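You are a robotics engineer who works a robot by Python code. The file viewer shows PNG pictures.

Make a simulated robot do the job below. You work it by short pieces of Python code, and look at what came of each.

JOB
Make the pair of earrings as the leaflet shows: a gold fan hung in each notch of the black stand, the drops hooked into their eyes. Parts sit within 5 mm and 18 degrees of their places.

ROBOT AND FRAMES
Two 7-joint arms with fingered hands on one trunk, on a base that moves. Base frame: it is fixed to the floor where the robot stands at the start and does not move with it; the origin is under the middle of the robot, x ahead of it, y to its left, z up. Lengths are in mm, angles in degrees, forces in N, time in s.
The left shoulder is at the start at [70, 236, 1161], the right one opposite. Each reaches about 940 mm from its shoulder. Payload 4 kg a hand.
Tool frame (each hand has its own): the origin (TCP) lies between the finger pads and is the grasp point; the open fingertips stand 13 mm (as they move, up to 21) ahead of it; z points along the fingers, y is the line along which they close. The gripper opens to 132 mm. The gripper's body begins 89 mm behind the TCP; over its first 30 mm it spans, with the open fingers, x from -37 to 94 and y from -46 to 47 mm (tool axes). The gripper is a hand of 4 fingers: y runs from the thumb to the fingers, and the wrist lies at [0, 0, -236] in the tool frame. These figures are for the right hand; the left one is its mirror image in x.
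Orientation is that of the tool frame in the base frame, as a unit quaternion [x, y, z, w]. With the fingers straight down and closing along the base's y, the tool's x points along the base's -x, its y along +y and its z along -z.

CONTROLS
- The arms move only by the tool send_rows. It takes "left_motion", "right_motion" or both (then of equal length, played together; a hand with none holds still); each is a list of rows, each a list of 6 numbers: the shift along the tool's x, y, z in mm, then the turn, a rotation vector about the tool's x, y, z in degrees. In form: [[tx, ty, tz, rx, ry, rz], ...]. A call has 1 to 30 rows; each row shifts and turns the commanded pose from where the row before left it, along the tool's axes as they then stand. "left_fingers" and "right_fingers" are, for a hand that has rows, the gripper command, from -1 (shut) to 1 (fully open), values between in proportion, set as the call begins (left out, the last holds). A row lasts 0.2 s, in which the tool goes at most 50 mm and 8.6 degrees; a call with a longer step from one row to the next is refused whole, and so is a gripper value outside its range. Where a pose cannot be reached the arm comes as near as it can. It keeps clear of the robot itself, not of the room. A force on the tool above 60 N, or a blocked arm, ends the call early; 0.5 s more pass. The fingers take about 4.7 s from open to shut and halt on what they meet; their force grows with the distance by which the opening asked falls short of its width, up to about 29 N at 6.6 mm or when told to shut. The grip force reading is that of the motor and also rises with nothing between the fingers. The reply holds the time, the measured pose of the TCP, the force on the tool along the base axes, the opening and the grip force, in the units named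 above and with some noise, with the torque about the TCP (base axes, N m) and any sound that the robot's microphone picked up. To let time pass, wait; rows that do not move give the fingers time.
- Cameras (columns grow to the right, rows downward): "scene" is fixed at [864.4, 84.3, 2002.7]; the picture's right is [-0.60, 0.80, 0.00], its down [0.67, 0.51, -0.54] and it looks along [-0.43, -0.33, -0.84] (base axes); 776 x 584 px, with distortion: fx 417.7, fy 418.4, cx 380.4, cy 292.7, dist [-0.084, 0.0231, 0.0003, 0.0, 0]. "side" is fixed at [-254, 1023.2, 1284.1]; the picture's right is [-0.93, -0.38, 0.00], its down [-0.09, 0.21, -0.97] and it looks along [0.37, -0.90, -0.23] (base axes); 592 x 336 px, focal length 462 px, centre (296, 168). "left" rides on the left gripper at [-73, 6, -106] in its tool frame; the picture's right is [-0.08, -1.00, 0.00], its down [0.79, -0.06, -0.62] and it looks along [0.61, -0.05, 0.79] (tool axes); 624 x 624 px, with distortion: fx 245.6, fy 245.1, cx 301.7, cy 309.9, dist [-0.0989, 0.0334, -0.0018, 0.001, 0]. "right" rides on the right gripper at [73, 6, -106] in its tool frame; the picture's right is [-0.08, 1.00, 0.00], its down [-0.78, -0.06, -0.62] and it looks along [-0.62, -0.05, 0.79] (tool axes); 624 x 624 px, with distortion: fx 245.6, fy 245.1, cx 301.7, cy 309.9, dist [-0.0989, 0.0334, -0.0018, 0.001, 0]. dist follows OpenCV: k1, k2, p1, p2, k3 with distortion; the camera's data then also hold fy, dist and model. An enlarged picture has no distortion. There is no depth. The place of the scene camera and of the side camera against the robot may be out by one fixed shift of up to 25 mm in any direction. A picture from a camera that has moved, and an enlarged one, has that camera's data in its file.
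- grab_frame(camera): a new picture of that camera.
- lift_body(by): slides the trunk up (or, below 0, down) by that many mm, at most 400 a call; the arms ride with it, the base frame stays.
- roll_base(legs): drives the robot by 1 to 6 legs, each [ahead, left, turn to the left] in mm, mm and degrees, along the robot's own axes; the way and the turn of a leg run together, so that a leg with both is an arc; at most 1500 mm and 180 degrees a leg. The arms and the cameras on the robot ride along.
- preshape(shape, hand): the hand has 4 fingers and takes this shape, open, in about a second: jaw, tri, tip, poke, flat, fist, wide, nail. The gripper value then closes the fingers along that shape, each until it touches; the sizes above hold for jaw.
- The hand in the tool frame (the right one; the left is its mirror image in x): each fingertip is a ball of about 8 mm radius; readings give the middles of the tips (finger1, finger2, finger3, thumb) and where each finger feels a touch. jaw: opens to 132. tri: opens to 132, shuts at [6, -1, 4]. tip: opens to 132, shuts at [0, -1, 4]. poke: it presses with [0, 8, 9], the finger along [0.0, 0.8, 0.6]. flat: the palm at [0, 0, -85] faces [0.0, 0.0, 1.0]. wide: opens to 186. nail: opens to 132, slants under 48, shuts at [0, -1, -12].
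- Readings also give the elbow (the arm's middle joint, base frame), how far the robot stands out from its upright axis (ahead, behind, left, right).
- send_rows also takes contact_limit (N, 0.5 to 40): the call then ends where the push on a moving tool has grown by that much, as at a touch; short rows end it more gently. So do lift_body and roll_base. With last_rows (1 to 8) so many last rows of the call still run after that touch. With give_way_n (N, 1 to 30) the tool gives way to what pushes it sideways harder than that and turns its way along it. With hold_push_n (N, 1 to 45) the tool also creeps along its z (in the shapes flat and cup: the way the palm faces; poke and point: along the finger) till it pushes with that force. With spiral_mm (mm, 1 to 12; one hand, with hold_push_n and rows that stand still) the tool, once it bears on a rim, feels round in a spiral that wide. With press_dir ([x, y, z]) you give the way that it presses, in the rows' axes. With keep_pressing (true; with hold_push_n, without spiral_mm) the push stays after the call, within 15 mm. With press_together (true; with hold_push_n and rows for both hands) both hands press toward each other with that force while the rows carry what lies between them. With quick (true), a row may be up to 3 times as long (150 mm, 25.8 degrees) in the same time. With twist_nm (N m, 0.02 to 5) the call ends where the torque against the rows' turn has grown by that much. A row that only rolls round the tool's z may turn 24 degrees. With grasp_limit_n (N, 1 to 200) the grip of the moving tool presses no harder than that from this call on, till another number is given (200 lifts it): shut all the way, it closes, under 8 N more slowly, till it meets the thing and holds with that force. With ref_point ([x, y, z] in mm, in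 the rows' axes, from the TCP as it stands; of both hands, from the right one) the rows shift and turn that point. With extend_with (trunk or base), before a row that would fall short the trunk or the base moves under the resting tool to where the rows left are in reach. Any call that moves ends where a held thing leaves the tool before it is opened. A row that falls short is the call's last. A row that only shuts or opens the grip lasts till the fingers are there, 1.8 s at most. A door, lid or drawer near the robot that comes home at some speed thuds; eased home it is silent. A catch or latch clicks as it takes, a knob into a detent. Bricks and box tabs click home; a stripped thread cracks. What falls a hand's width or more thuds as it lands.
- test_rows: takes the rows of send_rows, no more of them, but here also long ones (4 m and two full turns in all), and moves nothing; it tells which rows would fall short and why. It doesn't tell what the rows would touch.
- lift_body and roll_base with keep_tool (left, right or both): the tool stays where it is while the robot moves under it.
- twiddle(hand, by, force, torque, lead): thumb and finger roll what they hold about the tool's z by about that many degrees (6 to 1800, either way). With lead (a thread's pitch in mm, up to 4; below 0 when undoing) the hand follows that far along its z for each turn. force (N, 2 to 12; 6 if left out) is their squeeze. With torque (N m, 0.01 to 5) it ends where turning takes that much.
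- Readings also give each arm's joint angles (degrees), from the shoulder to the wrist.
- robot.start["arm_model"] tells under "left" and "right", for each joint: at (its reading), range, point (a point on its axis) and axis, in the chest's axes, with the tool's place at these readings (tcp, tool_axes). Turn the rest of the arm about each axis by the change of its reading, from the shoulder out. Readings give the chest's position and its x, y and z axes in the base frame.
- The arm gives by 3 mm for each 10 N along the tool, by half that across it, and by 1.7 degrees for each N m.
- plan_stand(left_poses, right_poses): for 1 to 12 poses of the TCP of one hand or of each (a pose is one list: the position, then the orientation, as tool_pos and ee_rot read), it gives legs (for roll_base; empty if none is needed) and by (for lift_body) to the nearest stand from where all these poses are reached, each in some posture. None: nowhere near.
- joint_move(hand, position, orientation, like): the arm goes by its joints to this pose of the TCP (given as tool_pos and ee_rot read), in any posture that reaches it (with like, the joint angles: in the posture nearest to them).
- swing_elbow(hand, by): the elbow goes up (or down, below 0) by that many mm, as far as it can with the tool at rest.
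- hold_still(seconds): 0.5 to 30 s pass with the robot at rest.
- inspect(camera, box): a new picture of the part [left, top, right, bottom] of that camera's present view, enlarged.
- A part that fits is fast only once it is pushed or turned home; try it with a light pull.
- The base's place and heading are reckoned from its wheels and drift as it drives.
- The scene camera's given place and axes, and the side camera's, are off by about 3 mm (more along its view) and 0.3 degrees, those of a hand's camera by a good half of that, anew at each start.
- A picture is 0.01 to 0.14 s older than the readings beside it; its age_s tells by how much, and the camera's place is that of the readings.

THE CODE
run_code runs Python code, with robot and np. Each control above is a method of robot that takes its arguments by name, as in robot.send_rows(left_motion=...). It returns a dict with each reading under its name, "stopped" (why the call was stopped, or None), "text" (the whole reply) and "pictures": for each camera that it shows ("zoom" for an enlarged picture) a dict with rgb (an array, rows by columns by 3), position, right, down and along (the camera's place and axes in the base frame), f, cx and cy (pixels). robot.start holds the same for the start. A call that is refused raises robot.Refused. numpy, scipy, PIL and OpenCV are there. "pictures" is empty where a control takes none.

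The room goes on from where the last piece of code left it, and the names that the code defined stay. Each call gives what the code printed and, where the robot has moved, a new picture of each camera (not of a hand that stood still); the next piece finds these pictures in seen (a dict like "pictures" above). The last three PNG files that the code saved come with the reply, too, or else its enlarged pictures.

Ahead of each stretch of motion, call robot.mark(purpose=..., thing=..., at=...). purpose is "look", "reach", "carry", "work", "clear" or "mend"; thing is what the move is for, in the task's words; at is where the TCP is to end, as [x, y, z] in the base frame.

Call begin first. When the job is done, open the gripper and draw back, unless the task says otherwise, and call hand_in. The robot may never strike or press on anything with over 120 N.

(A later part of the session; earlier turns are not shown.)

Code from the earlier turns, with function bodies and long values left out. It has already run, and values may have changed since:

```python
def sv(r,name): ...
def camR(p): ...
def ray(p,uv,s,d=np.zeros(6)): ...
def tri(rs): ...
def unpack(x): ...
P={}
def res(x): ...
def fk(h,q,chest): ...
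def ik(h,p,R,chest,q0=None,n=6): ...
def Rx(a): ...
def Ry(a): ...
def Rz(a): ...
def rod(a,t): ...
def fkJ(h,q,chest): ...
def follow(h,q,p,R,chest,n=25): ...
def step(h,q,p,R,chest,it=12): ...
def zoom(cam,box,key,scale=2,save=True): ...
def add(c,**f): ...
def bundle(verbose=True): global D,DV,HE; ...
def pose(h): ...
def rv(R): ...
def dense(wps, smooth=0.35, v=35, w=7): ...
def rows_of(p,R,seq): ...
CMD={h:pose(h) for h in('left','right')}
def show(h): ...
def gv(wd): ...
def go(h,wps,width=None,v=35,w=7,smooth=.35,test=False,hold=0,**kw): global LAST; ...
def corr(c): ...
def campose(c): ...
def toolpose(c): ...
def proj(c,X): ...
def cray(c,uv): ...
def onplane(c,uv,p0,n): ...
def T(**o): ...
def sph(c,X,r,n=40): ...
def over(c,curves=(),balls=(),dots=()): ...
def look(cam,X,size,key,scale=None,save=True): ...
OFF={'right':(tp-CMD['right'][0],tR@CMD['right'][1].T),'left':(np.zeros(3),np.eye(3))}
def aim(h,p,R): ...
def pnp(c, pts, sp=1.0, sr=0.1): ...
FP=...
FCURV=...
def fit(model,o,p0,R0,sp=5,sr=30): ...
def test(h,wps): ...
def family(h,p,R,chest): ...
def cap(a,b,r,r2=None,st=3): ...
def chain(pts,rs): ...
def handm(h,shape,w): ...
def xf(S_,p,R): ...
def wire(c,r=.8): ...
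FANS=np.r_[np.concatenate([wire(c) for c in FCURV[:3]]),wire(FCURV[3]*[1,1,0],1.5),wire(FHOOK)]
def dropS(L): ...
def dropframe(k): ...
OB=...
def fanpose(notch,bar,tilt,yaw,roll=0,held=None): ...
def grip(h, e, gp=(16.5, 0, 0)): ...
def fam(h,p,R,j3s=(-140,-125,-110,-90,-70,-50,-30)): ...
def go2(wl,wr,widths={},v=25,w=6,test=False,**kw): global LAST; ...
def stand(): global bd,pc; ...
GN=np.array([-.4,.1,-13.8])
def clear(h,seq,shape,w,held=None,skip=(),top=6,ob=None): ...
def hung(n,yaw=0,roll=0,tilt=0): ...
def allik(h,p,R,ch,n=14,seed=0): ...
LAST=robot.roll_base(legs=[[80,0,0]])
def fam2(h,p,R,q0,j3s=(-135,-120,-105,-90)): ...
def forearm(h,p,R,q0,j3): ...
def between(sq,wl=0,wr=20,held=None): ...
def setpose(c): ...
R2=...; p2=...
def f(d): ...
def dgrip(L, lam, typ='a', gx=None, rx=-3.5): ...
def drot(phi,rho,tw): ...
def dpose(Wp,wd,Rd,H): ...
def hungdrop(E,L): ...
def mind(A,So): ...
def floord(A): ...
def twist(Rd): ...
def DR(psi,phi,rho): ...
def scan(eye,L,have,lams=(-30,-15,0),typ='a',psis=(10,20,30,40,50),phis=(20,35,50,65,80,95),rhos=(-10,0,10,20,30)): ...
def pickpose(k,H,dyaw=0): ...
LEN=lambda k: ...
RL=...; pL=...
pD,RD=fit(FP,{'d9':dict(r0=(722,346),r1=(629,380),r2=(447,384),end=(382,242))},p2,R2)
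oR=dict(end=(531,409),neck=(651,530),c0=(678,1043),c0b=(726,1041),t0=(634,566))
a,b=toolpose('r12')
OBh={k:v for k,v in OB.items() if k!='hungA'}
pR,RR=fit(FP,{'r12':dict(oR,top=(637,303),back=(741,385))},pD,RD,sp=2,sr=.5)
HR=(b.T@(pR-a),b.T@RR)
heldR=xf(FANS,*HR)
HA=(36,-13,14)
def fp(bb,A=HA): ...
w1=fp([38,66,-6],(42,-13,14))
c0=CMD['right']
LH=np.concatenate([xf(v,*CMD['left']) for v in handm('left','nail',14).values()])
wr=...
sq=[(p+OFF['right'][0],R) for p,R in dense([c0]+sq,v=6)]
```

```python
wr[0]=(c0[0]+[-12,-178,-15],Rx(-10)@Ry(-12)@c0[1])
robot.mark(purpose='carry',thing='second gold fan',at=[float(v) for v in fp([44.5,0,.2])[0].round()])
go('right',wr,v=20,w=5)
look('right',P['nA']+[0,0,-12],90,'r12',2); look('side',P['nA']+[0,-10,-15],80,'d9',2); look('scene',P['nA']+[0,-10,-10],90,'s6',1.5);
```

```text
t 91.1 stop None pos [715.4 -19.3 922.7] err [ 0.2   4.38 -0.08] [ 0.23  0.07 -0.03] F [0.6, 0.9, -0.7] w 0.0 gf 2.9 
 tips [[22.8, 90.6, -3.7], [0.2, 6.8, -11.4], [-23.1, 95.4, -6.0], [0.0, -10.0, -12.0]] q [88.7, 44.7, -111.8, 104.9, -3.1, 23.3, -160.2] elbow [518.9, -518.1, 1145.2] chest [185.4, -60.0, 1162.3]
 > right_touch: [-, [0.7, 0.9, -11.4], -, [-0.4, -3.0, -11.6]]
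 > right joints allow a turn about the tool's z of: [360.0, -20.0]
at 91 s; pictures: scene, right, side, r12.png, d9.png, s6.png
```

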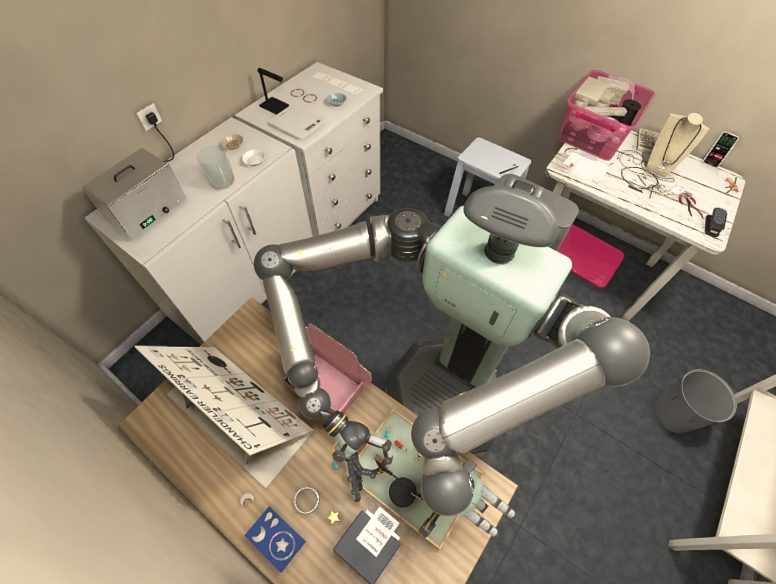

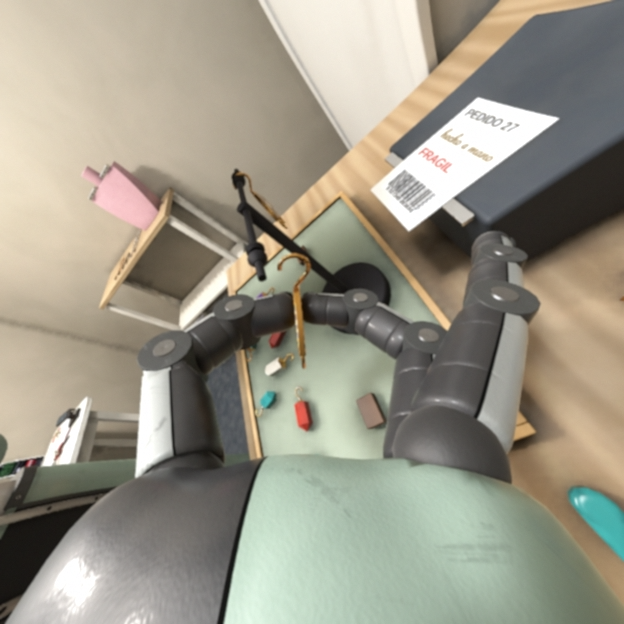

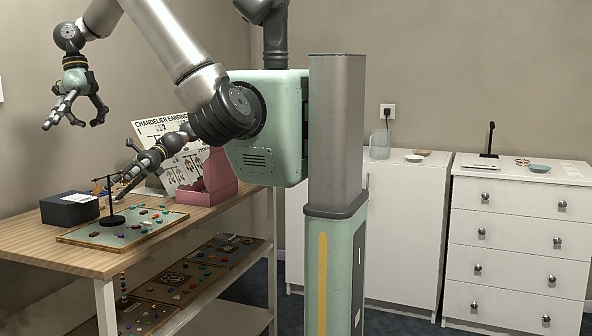

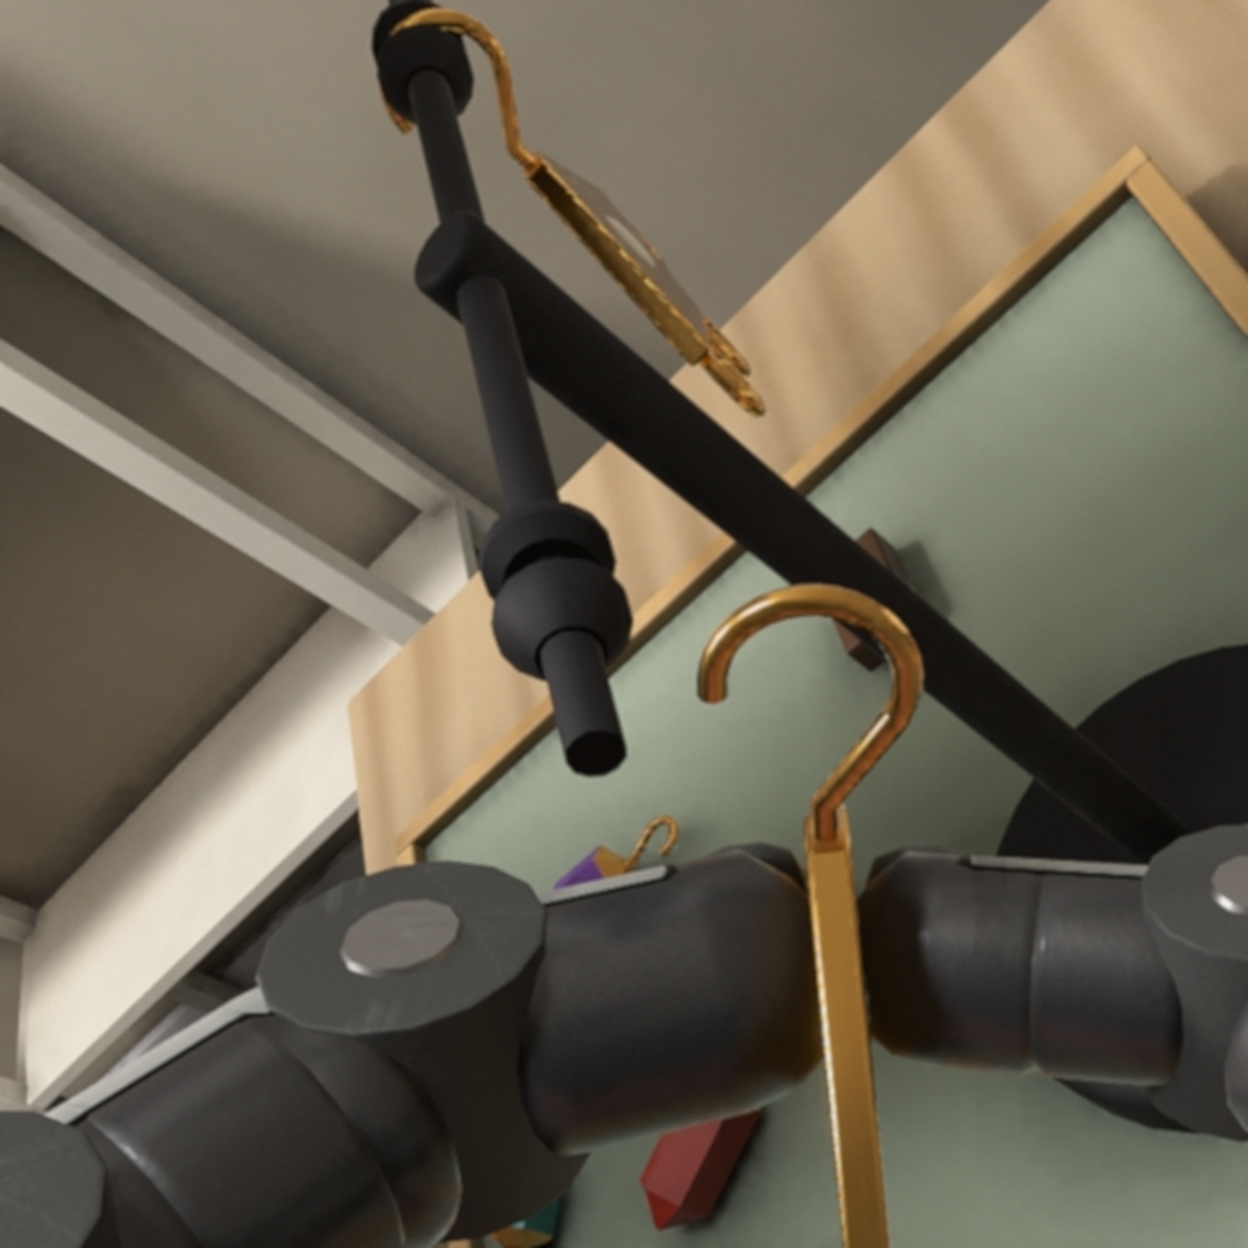

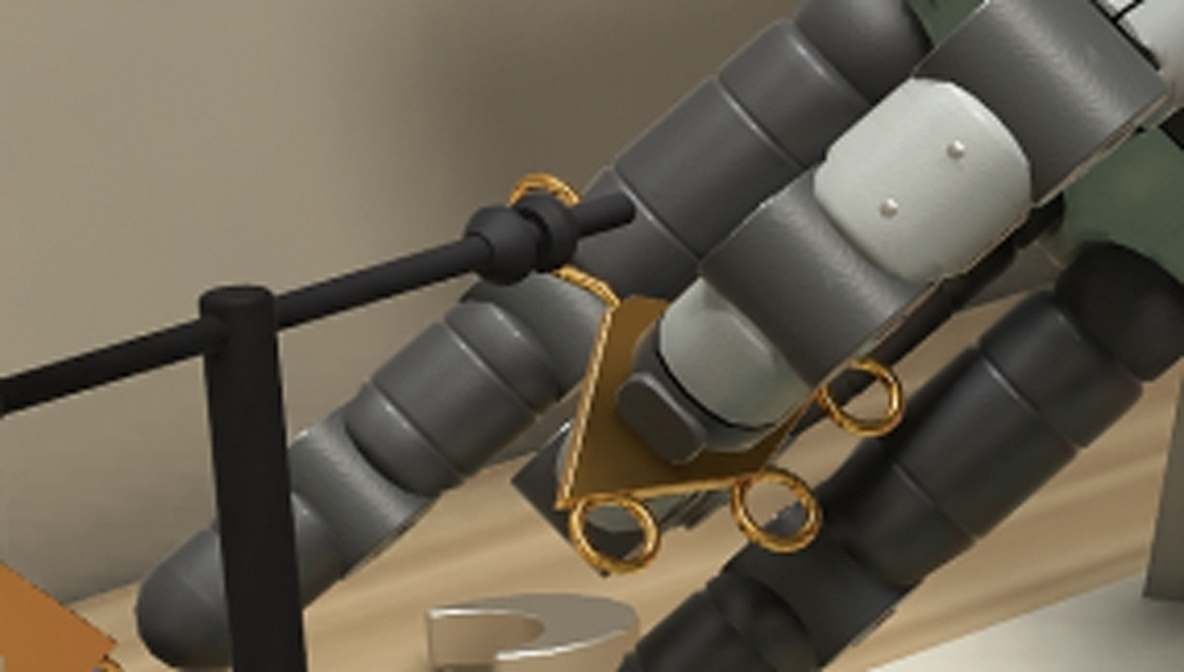

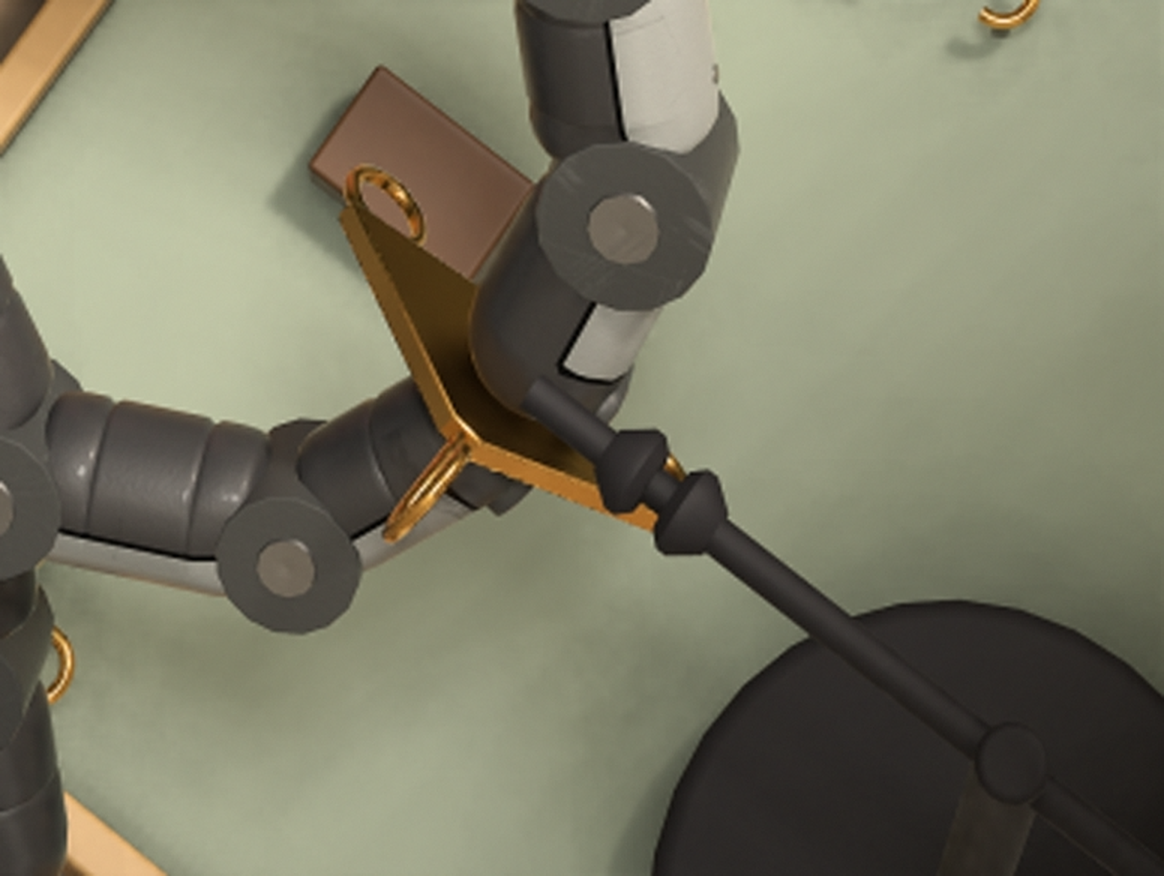

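```python
a,b=pnp('r12',dict(endA=(596,752),nA=(556,584),post=(445,253),nB=(422,56)),sp=2)
print(proj('s6',[P['nA'],P['post'],P['endA']]),proj('d9',[P['nA'],P['post'],P['endA']]))
pf,Rf=a+b@HR[0],b@HR[1]
o={'r12':dict(end=(712,696),neck=(824,806)),'d9':dict(r0=(862,397),r1=(776,510),r2=(615,533)),'s6':dict(r0=(385,208))}
p2,R2=fit(FP,o,pf,Rf,sp=2,sr=2); print(p2-pf,rv(Rf.T@R2),'bar in fan',R2.T@(P['nA']-p2))
HR=(b.T@(p2-a),b.T@R2)
for c in o: over(c,[np.array(c_)@R2.T+p2 for c_ in FCURV],dots=[P['nA'],P['post'],P['endA']])
```

```text
pnp [-0.93  2.8   2.53 -0.02  0.01  0.05] res mm 0.5439020791994831
tool [714.06 -17.57 923.9 ] off [-1.14  6.11  1.12] [ 0.17  0.06 -0.02]
[[ 660.03  491.04]
 [1011.12  760.12]
 [ 531.44  387.18]] [[521.59 239.2 ]
 [237.69 295.45]
 [625.51 207.87]]
fit res mm [-0.  -0.3 -0.   0.   0.1  0.1 -0.   0.1  0.  -0.1 -0.1 -0. ]
[ 0.27  0.43 -0.29] [ 0.04 -0.94 -0.33] bar in fan [39.91 18.46 17.06]
at 91 s; pictures: r12.png, d9.png, s6.png
```

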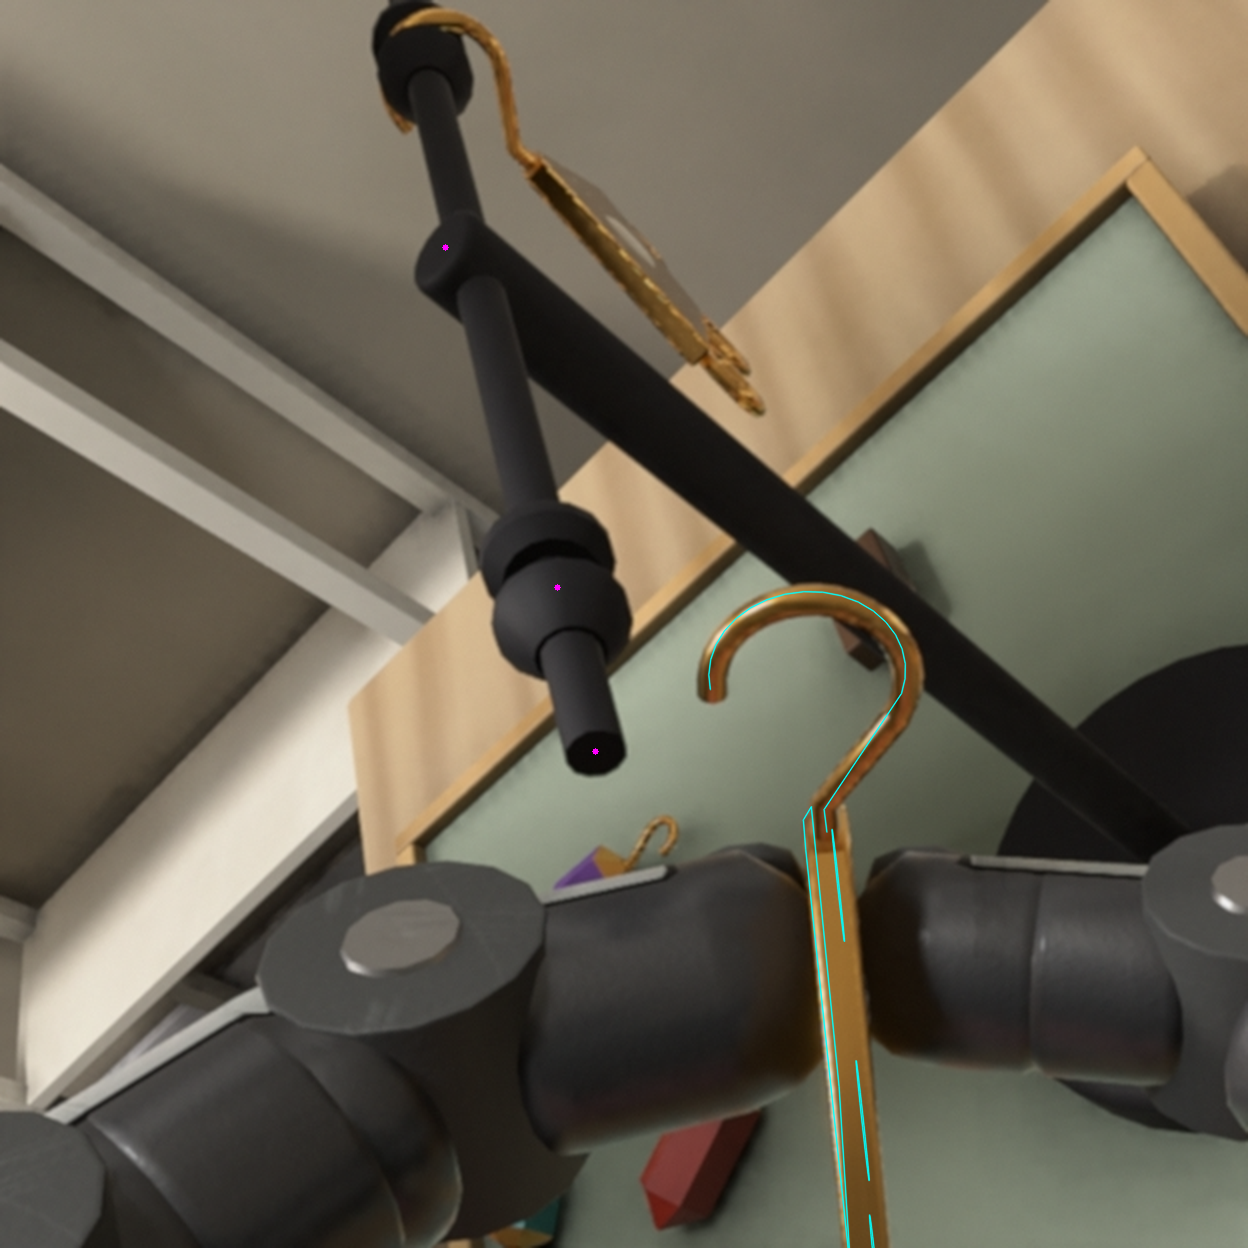

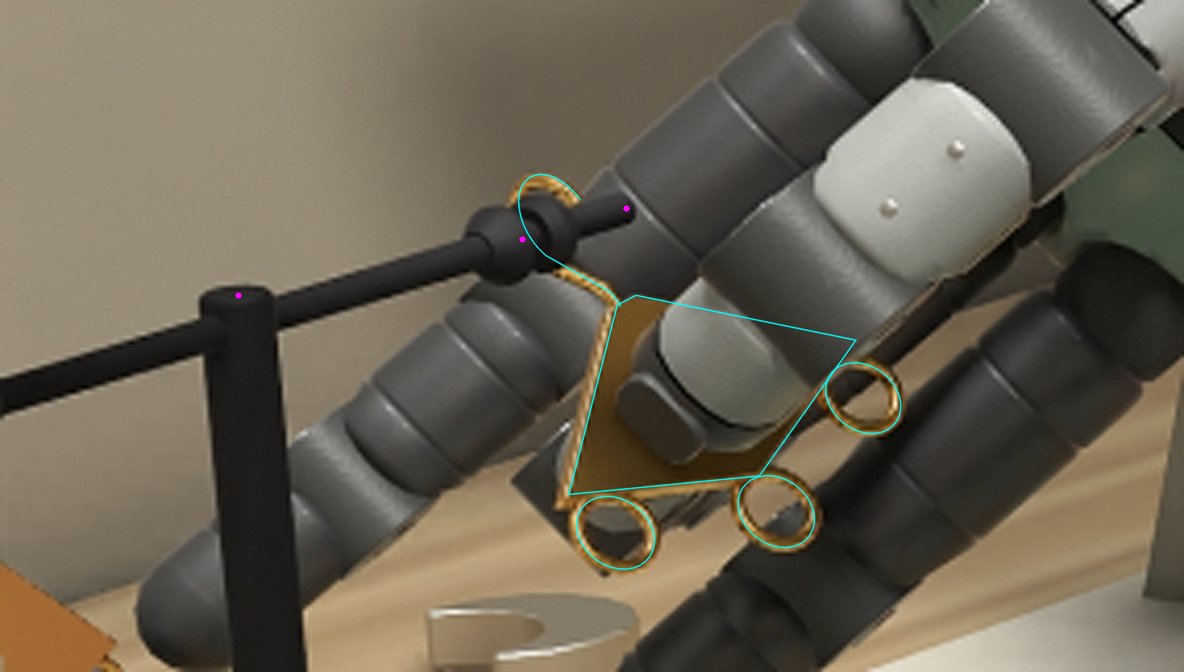

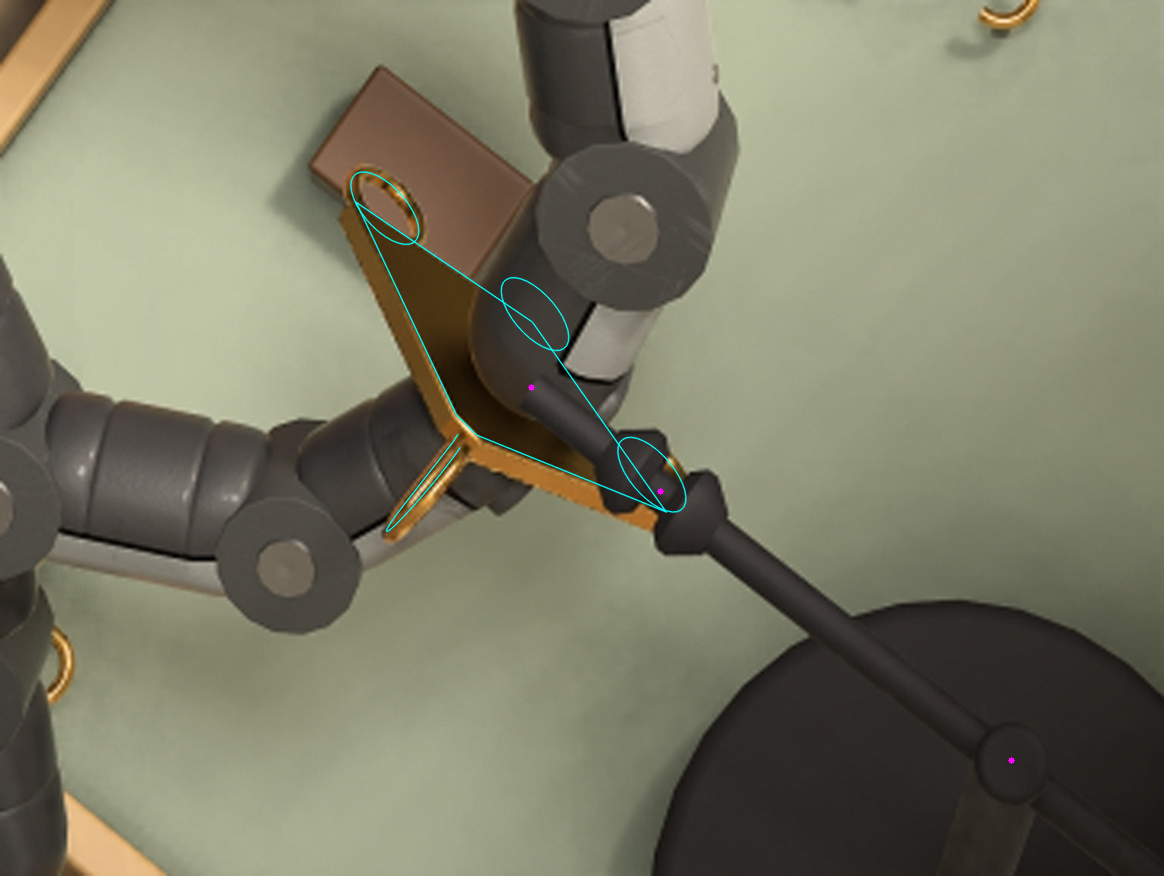

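```python
wr=[aim('right',*fp(bb)) for bb in([37.5,1.5,14],[37.2,.8,9],[37.4,.8,3.5],[41,.6,.7],[44.6,.5,1.0])]
sq=dense([CMD['right']]+wr,v=1.5); clear('right',[(p+OFF['right'][0],OFF['right'][1]@R) for p,R in sq],'nail',3,held=xf(FANS,*HR),ob=OBh)
go('right',wr[:2],v=6)
look('right',P['nA']+[0,0,-6],50,'r12',1.5); look('scene',P['nA'],50,'s6',1.5);
```

```text
25 [('held-bar', 1.3, 20), ('thumb-bar', 7.2, 8), ('fing-bar', 13.7, 18), ('splay-box', 17.3, 11), ('held-post', 22.3, 15), ('splay-rim', 28.2, 10)]
t 92.4 stop None pos [711.5  -1.8 926.3] err [0.07 3.07 0.03] [ 0.05  0.04 -0.11] F [-0.4, -0.2, 0.8] w 0.0 gf 3.5 
 tips [[22.8, 90.6, -3.7], [0.2, 6.8, -11.4], [-23.1, 95.4, -6.0], [0.0, -10.0, -12.0]] q [88.9, 42.6, -110.9, 105.2, -4.1, 21.3, -158.3] elbow [525.7, -507.8, 1145.1] chest [183.6, -59.6, 1162.5]
 > right_touch: [-, [-0.2, 0.7, -11.3], -, [0.3, -1.8, -12.1]]
 > right joints allow a turn about the tool's z of: [360.0, -30.0]
at 92 s; pictures: scene, right, side, r12.png, s6.png
```

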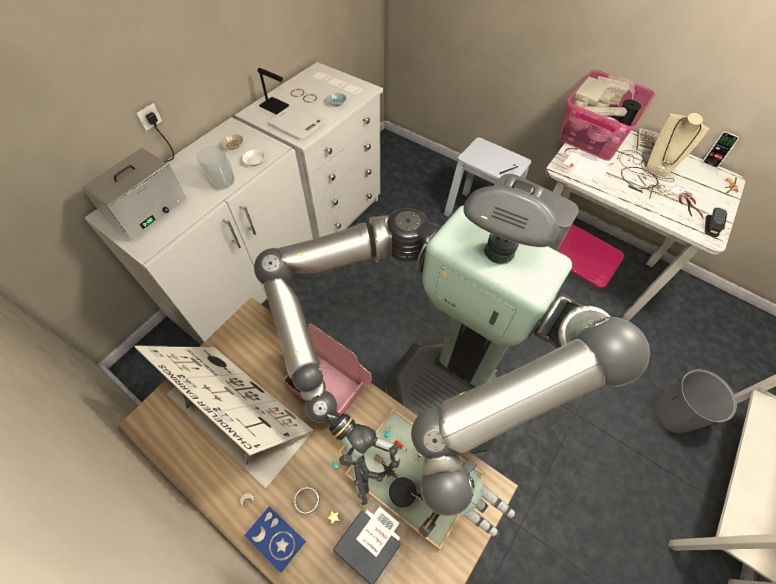

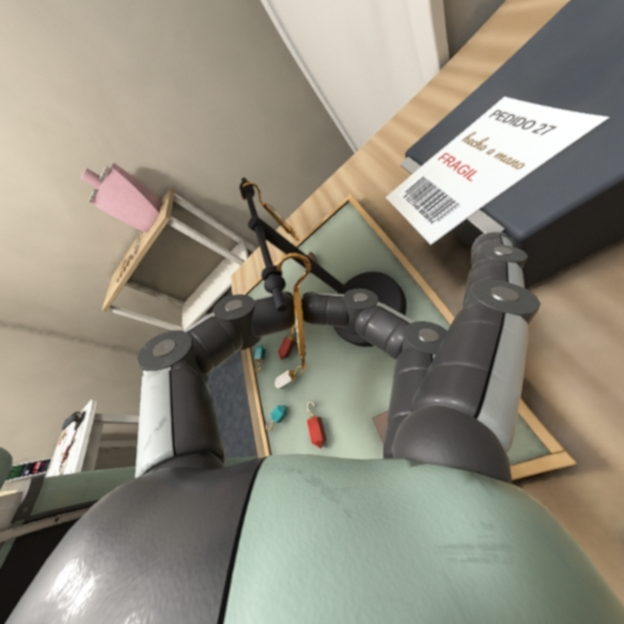

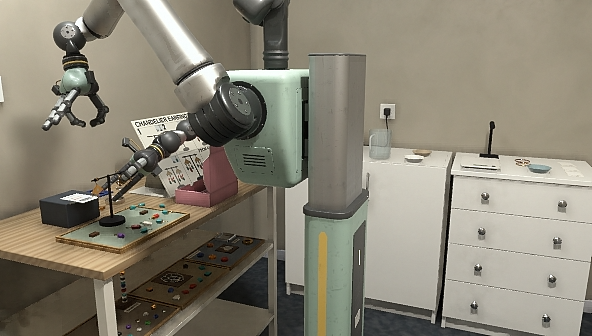

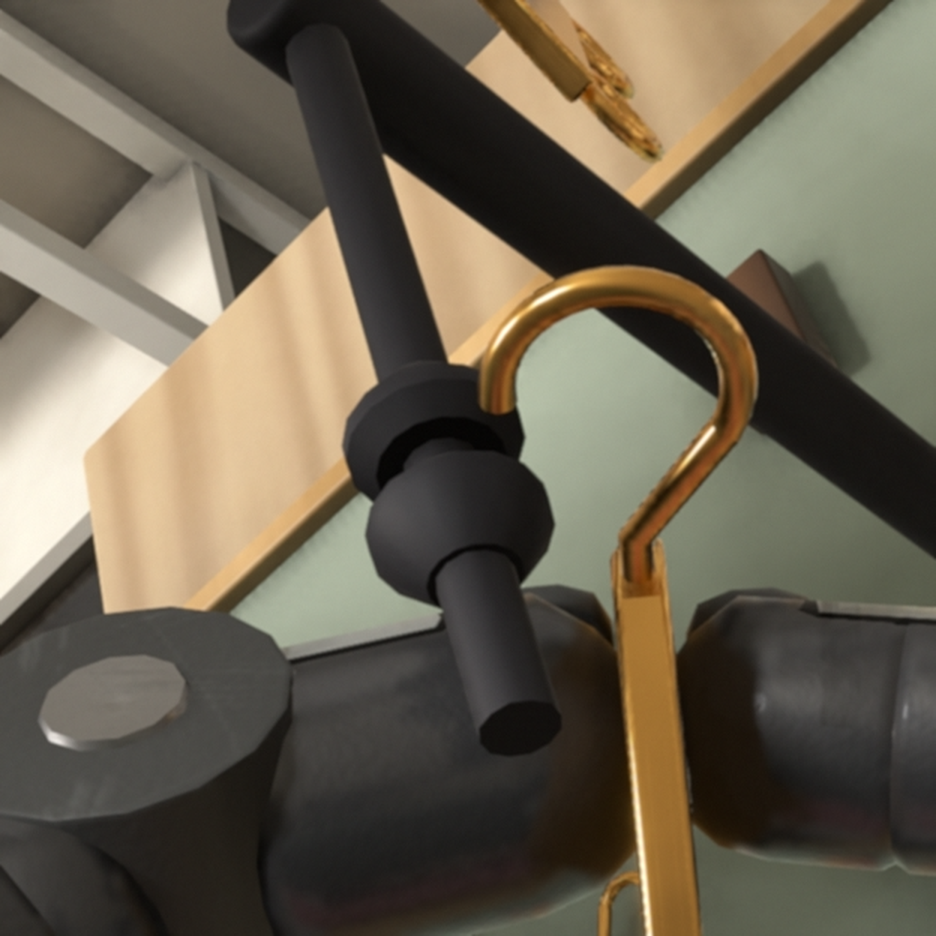

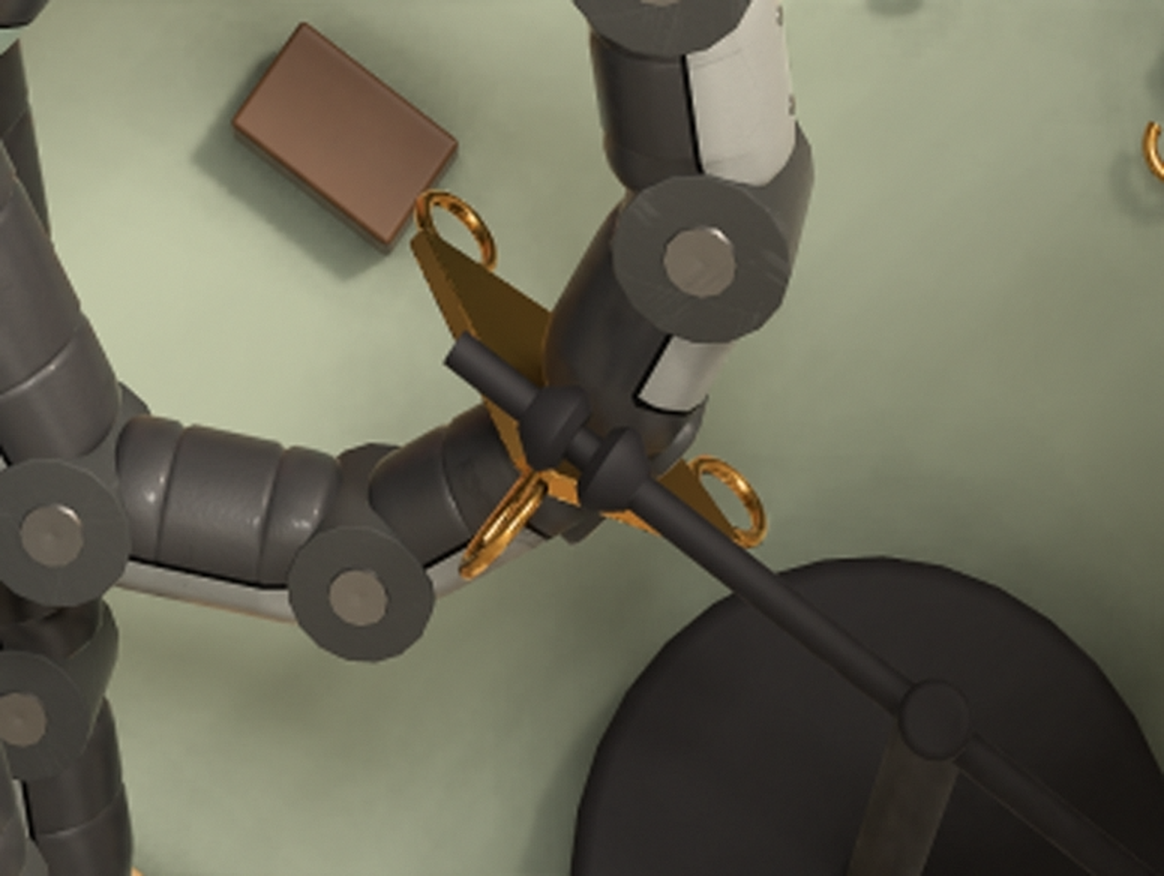

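```python
a,b=pnp('r12',dict(endA=(520,727),nA=(446,481),post=(256,8)),sp=2)
X,e=T(r12=(497,407),s6=(540,486)); pf,Rf=a+b@HR[0],b@HR[1]; print(X,e,Rf.T@(X-pf),Rf.T@(P['nA']-pf))
dv=(Rf.T@(X-pf))[1]
wr=[aim('right',*fp(bb)) for bb in([37.4,dv+.5,3.5],[41,dv+.3,.7],[44.6,dv+.3,1.0])]
if abs(dv)<1.5:
    go('right',wr,v=3)
    look('right',P['nA']+[0,0,-6],50,'r12',1.5); look('scene',P['nA'],50,'s6',1.5); look('side',P['nA']+[0,0,-15],50,'d9',2)
```

```text
pnp [ 0.63  1.82  3.8  -0.06  0.01 -0.15] res mm 0.5648189226209189
tool [712.24  -1.62 929.15] off [0.81 3.24 2.87] [-0.1   0.07 -0.17]
[721.38  -9.33 956.32] [0.1 0.1] [40.57  2.47  6.3 ] [34.92  3.69  9.98]
at 92 s; pictures: none, as the robot has not moved
```

```python
cur=np.array(FP['end'])+Rf.T@(P['nA']-X); c0=CMD['right']; print(cur)
wr=[(c0[0]-Rf@(np.array(bb)-cur),c0[1]) for bb in([37.3,.4,7.5],[37.4,.2,3.5],[41,.1,.7],[44.6,.1,1.0])]
go('right',wr,v=3)
look('right',P['nA']+[0,0,-6],50,'r12',1.5); look('scene',P['nA'],50,'s6',1.5); look('side',P['nA']+[0,0,-15],50,'d9',2);
```

```text
[37.35  1.22  9.58]
t 94.0 stop None pos [701.3  -0.8 925.8] err [0.96 2.16 0.4 ] [ 0.05  0.04 -0.11] F [0.4, 0.4, 0.6] w 0.0 gf 3.3 
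 tips [[22.8, 90.6, -3.7], [0.2, 6.8, -11.4], [-23.1, 95.4, -6.0], [0.0, -10.0, -12.0]] q [88.8, 43.4, -111.0, 107.5, -4.1, 19.7, -158.7] elbow [522.9, -516.1, 1144.8] chest [183.7, -59.4, 1162.5]
 > right_touch: [-, [0.3, 1.2, -10.6], -, [0.4, -1.7, -12.0]]
 > right joints allow a turn about the tool's z of: [350.0, -30.0]
at 94 s; pictures: scene, right, side, r12.png, s6.png, d9.png
```

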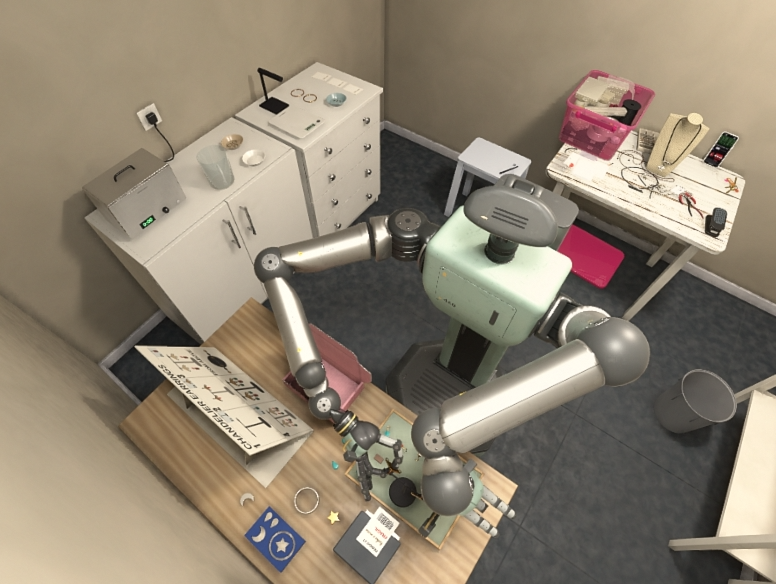

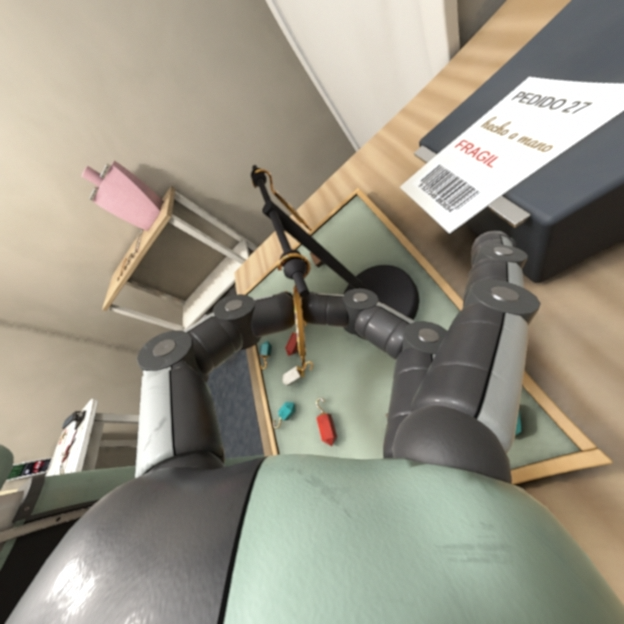

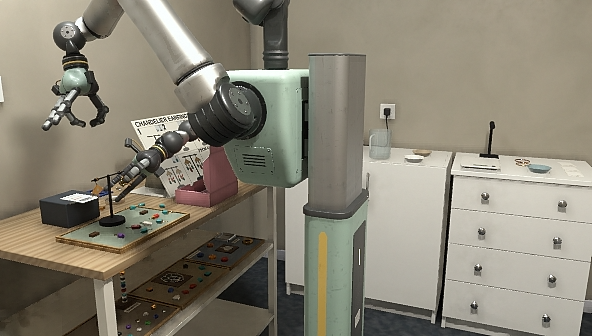

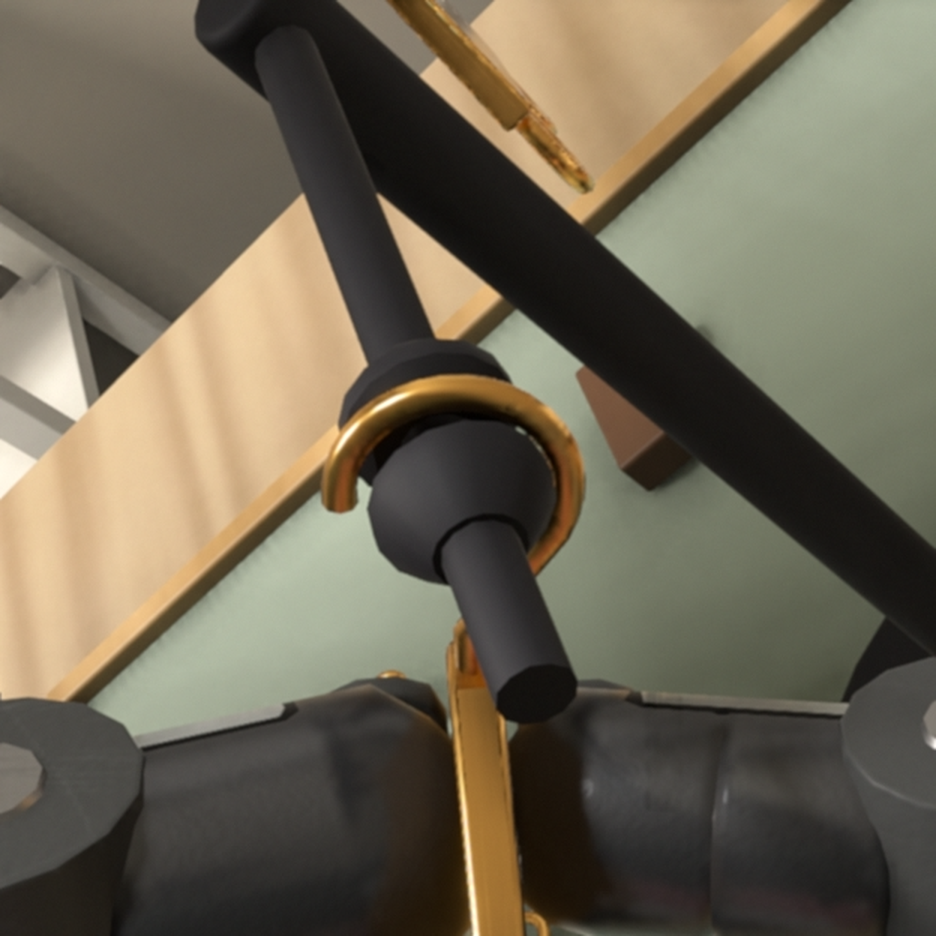

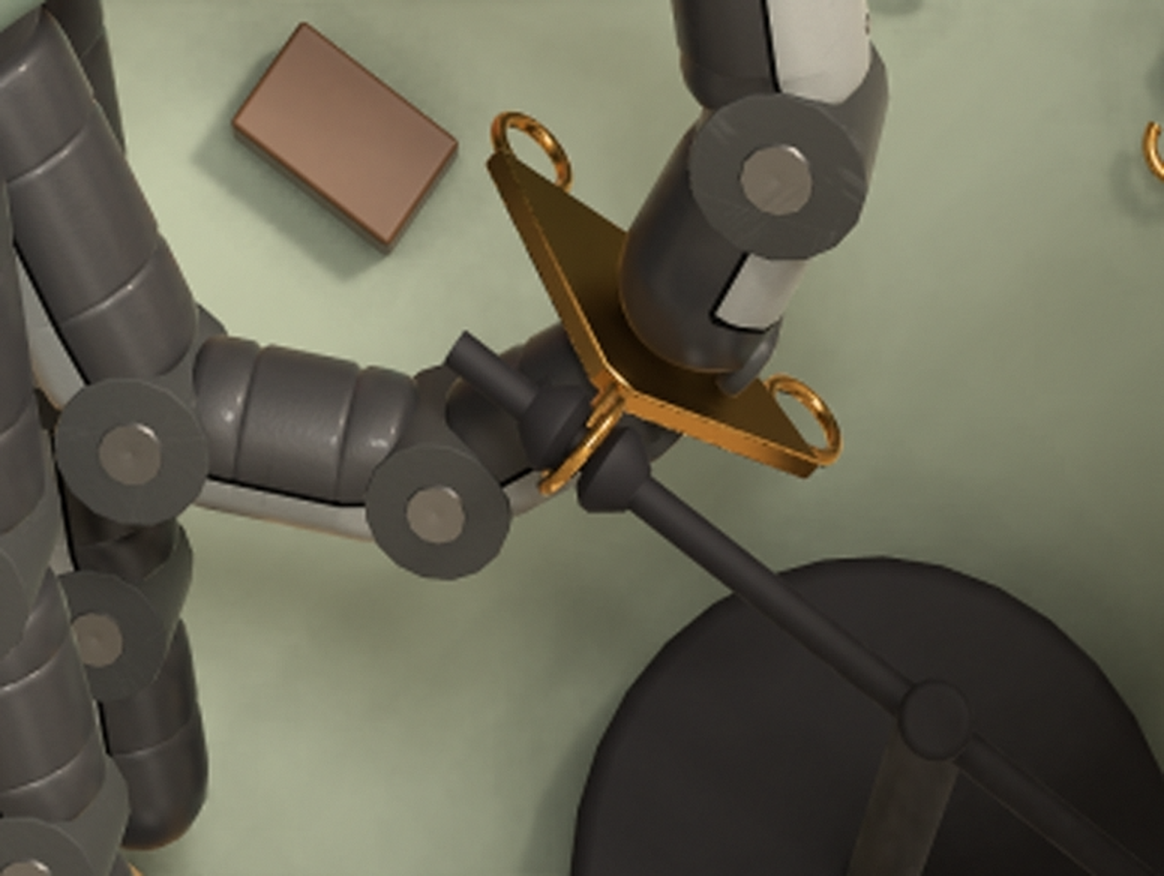

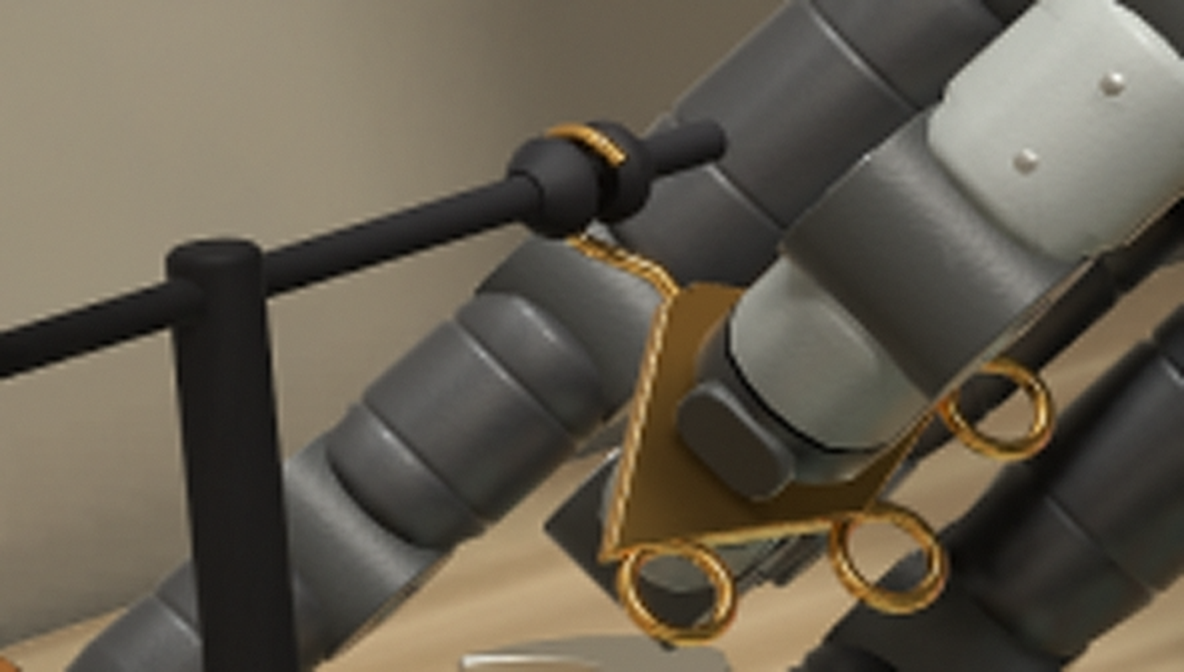

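```python
c0=CMD['right']; zt=c0[1][:,2]
wr=[(c0[0]+[0,0,-1]-58*zt,c0[1]),(np.array([665,-205,1040.]),Ry(8)@c0[1])]
sq=go('right',wr,v=20,test=True)
clear('right',[(p+OFF['right'][0],R) for p,R in sq],'nail',36,top=8)
print([forearm('right',*s_,LAST['right_joint angles'],-110)[1] for s_ in sq[::2]])
RH=np.concatenate([xf(v,*sq[-1]) for v in handm('right','nail',36).values()])
for k in('R1','T1','T4'): clear('left',[(pickpose(k,dgrip(LEN(k),-8))[0]+[0,0,dz],pickpose(k,dgrip(LEN(k),-8))[1]) for dz in(0,40,80,120)],'nail',22,ob={'R':RH},skip=[],top=6)
```

```text
13 every row is in reach
right fingertips at the last pose, as now bent (base frame): [[746.0, -222.0, 994.0], [671.0, -214.0, 1038.0], [716.0, -238.0, 962.0], [659.0, -211.0, 1050.0]]
13 [('fing-hungA', -3.7, 0), ('thumb-hungA', 20.7, 0), ('thumb-bar', 22.9, 0), ('fing-bar', 23.2, 1), ('splay-T4', 32.9, 0), ('splay-box', 33.4, 0), ('splay-rim', 33.8, 0), ('splay-floor', 37.2, 0)]
[{'pink': 43, 'leaf': 108}, {'pink': 47, 'leaf': 113}, {'pink': 57, 'leaf': 126}, {'pink': 72, 'leaf': 141}, {'pink': 91, 'leaf': 156}, {'pink': 107, 'leaf': 171}, {'pink': 120, 'leaf': 182}]
4 [('splay-floor', -3.1, 0), ('thumb-floor', -0.5, 0), ('fing-floor', 1.5, 0), ('cam-R', 57.3, 3), ('palm-floor', 82.2, 0), ('palm-R', 83.7, 1)]
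4 [('splay-floor', -3.1, 0), ('thumb-floor', -0.5, 0), ('fing-floor', 1.5, 0), ('palm-R', 69.8, 1), ('palm-floor', 82.2, 0), ('thumb-R', 83.1, 3)]
4 [('thumb-floor', -0.5, 0), ('fing-floor', 1.5, 0), ('splay-floor', 7.9, 0), ('cam-R', 36.7, 3), ('palm-R', 72.0, 0), ('splay-R', 76.1, 3)]
at 94 s; pictures: scene, side
```

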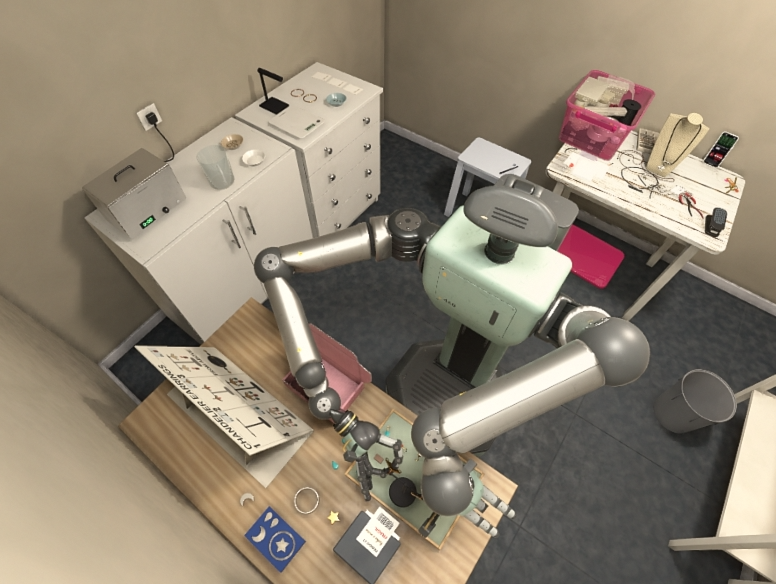

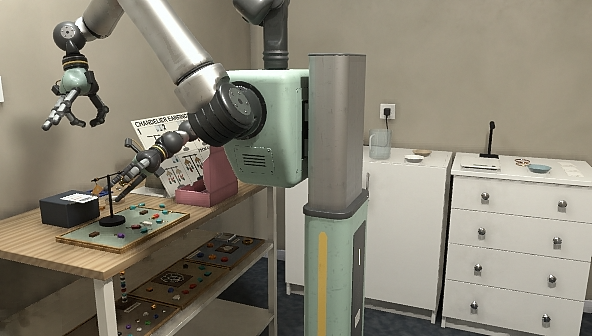

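```python
robot.mark(purpose='clear',thing='second gold fan',at=[665.,-205.,1040.])
go('right',[(c0[0]+[0,0,-1],c0[1])],width=44,hold=7,grasp_limit_n=3)
look('right',P['nA']+[0,0,-20],90,'r12',1.5); look('scene',P['nA'],70,'s6',1.5); look('side',P['nA']+[0,0,-25],70,'d9',2);
```

```text
t 97.9 stop None pos [702.   -0.7 925. ] err [1.66 2.26 0.6 ] [ 0.05  0.04 -0.11] F [0.0, 0.4, -0.4] w 42.1 gf 0.1 
 tips [[23.0, 102.5, -11.4], [-0.4, 29.3, -10.9], [-23.2, 99.3, -8.9], [-0.1, -31.4, -11.8]] q [88.6, 43.4, -111.1, 107.3, -4.0, 19.9, -158.8] elbow [523.3, -511.4, 1142.9] chest [183.6, -59.5, 1162.5]
 > left_mean force: [0.01, -0.03, 0.11]
 > right_mean force: [0.34, 0.02, 0.05]
 > right joints allow a turn about the tool's z of: [350.0, -20.0]
at 98 s; pictures: scene, right, side, r12.png, s6.png, d9.png
```

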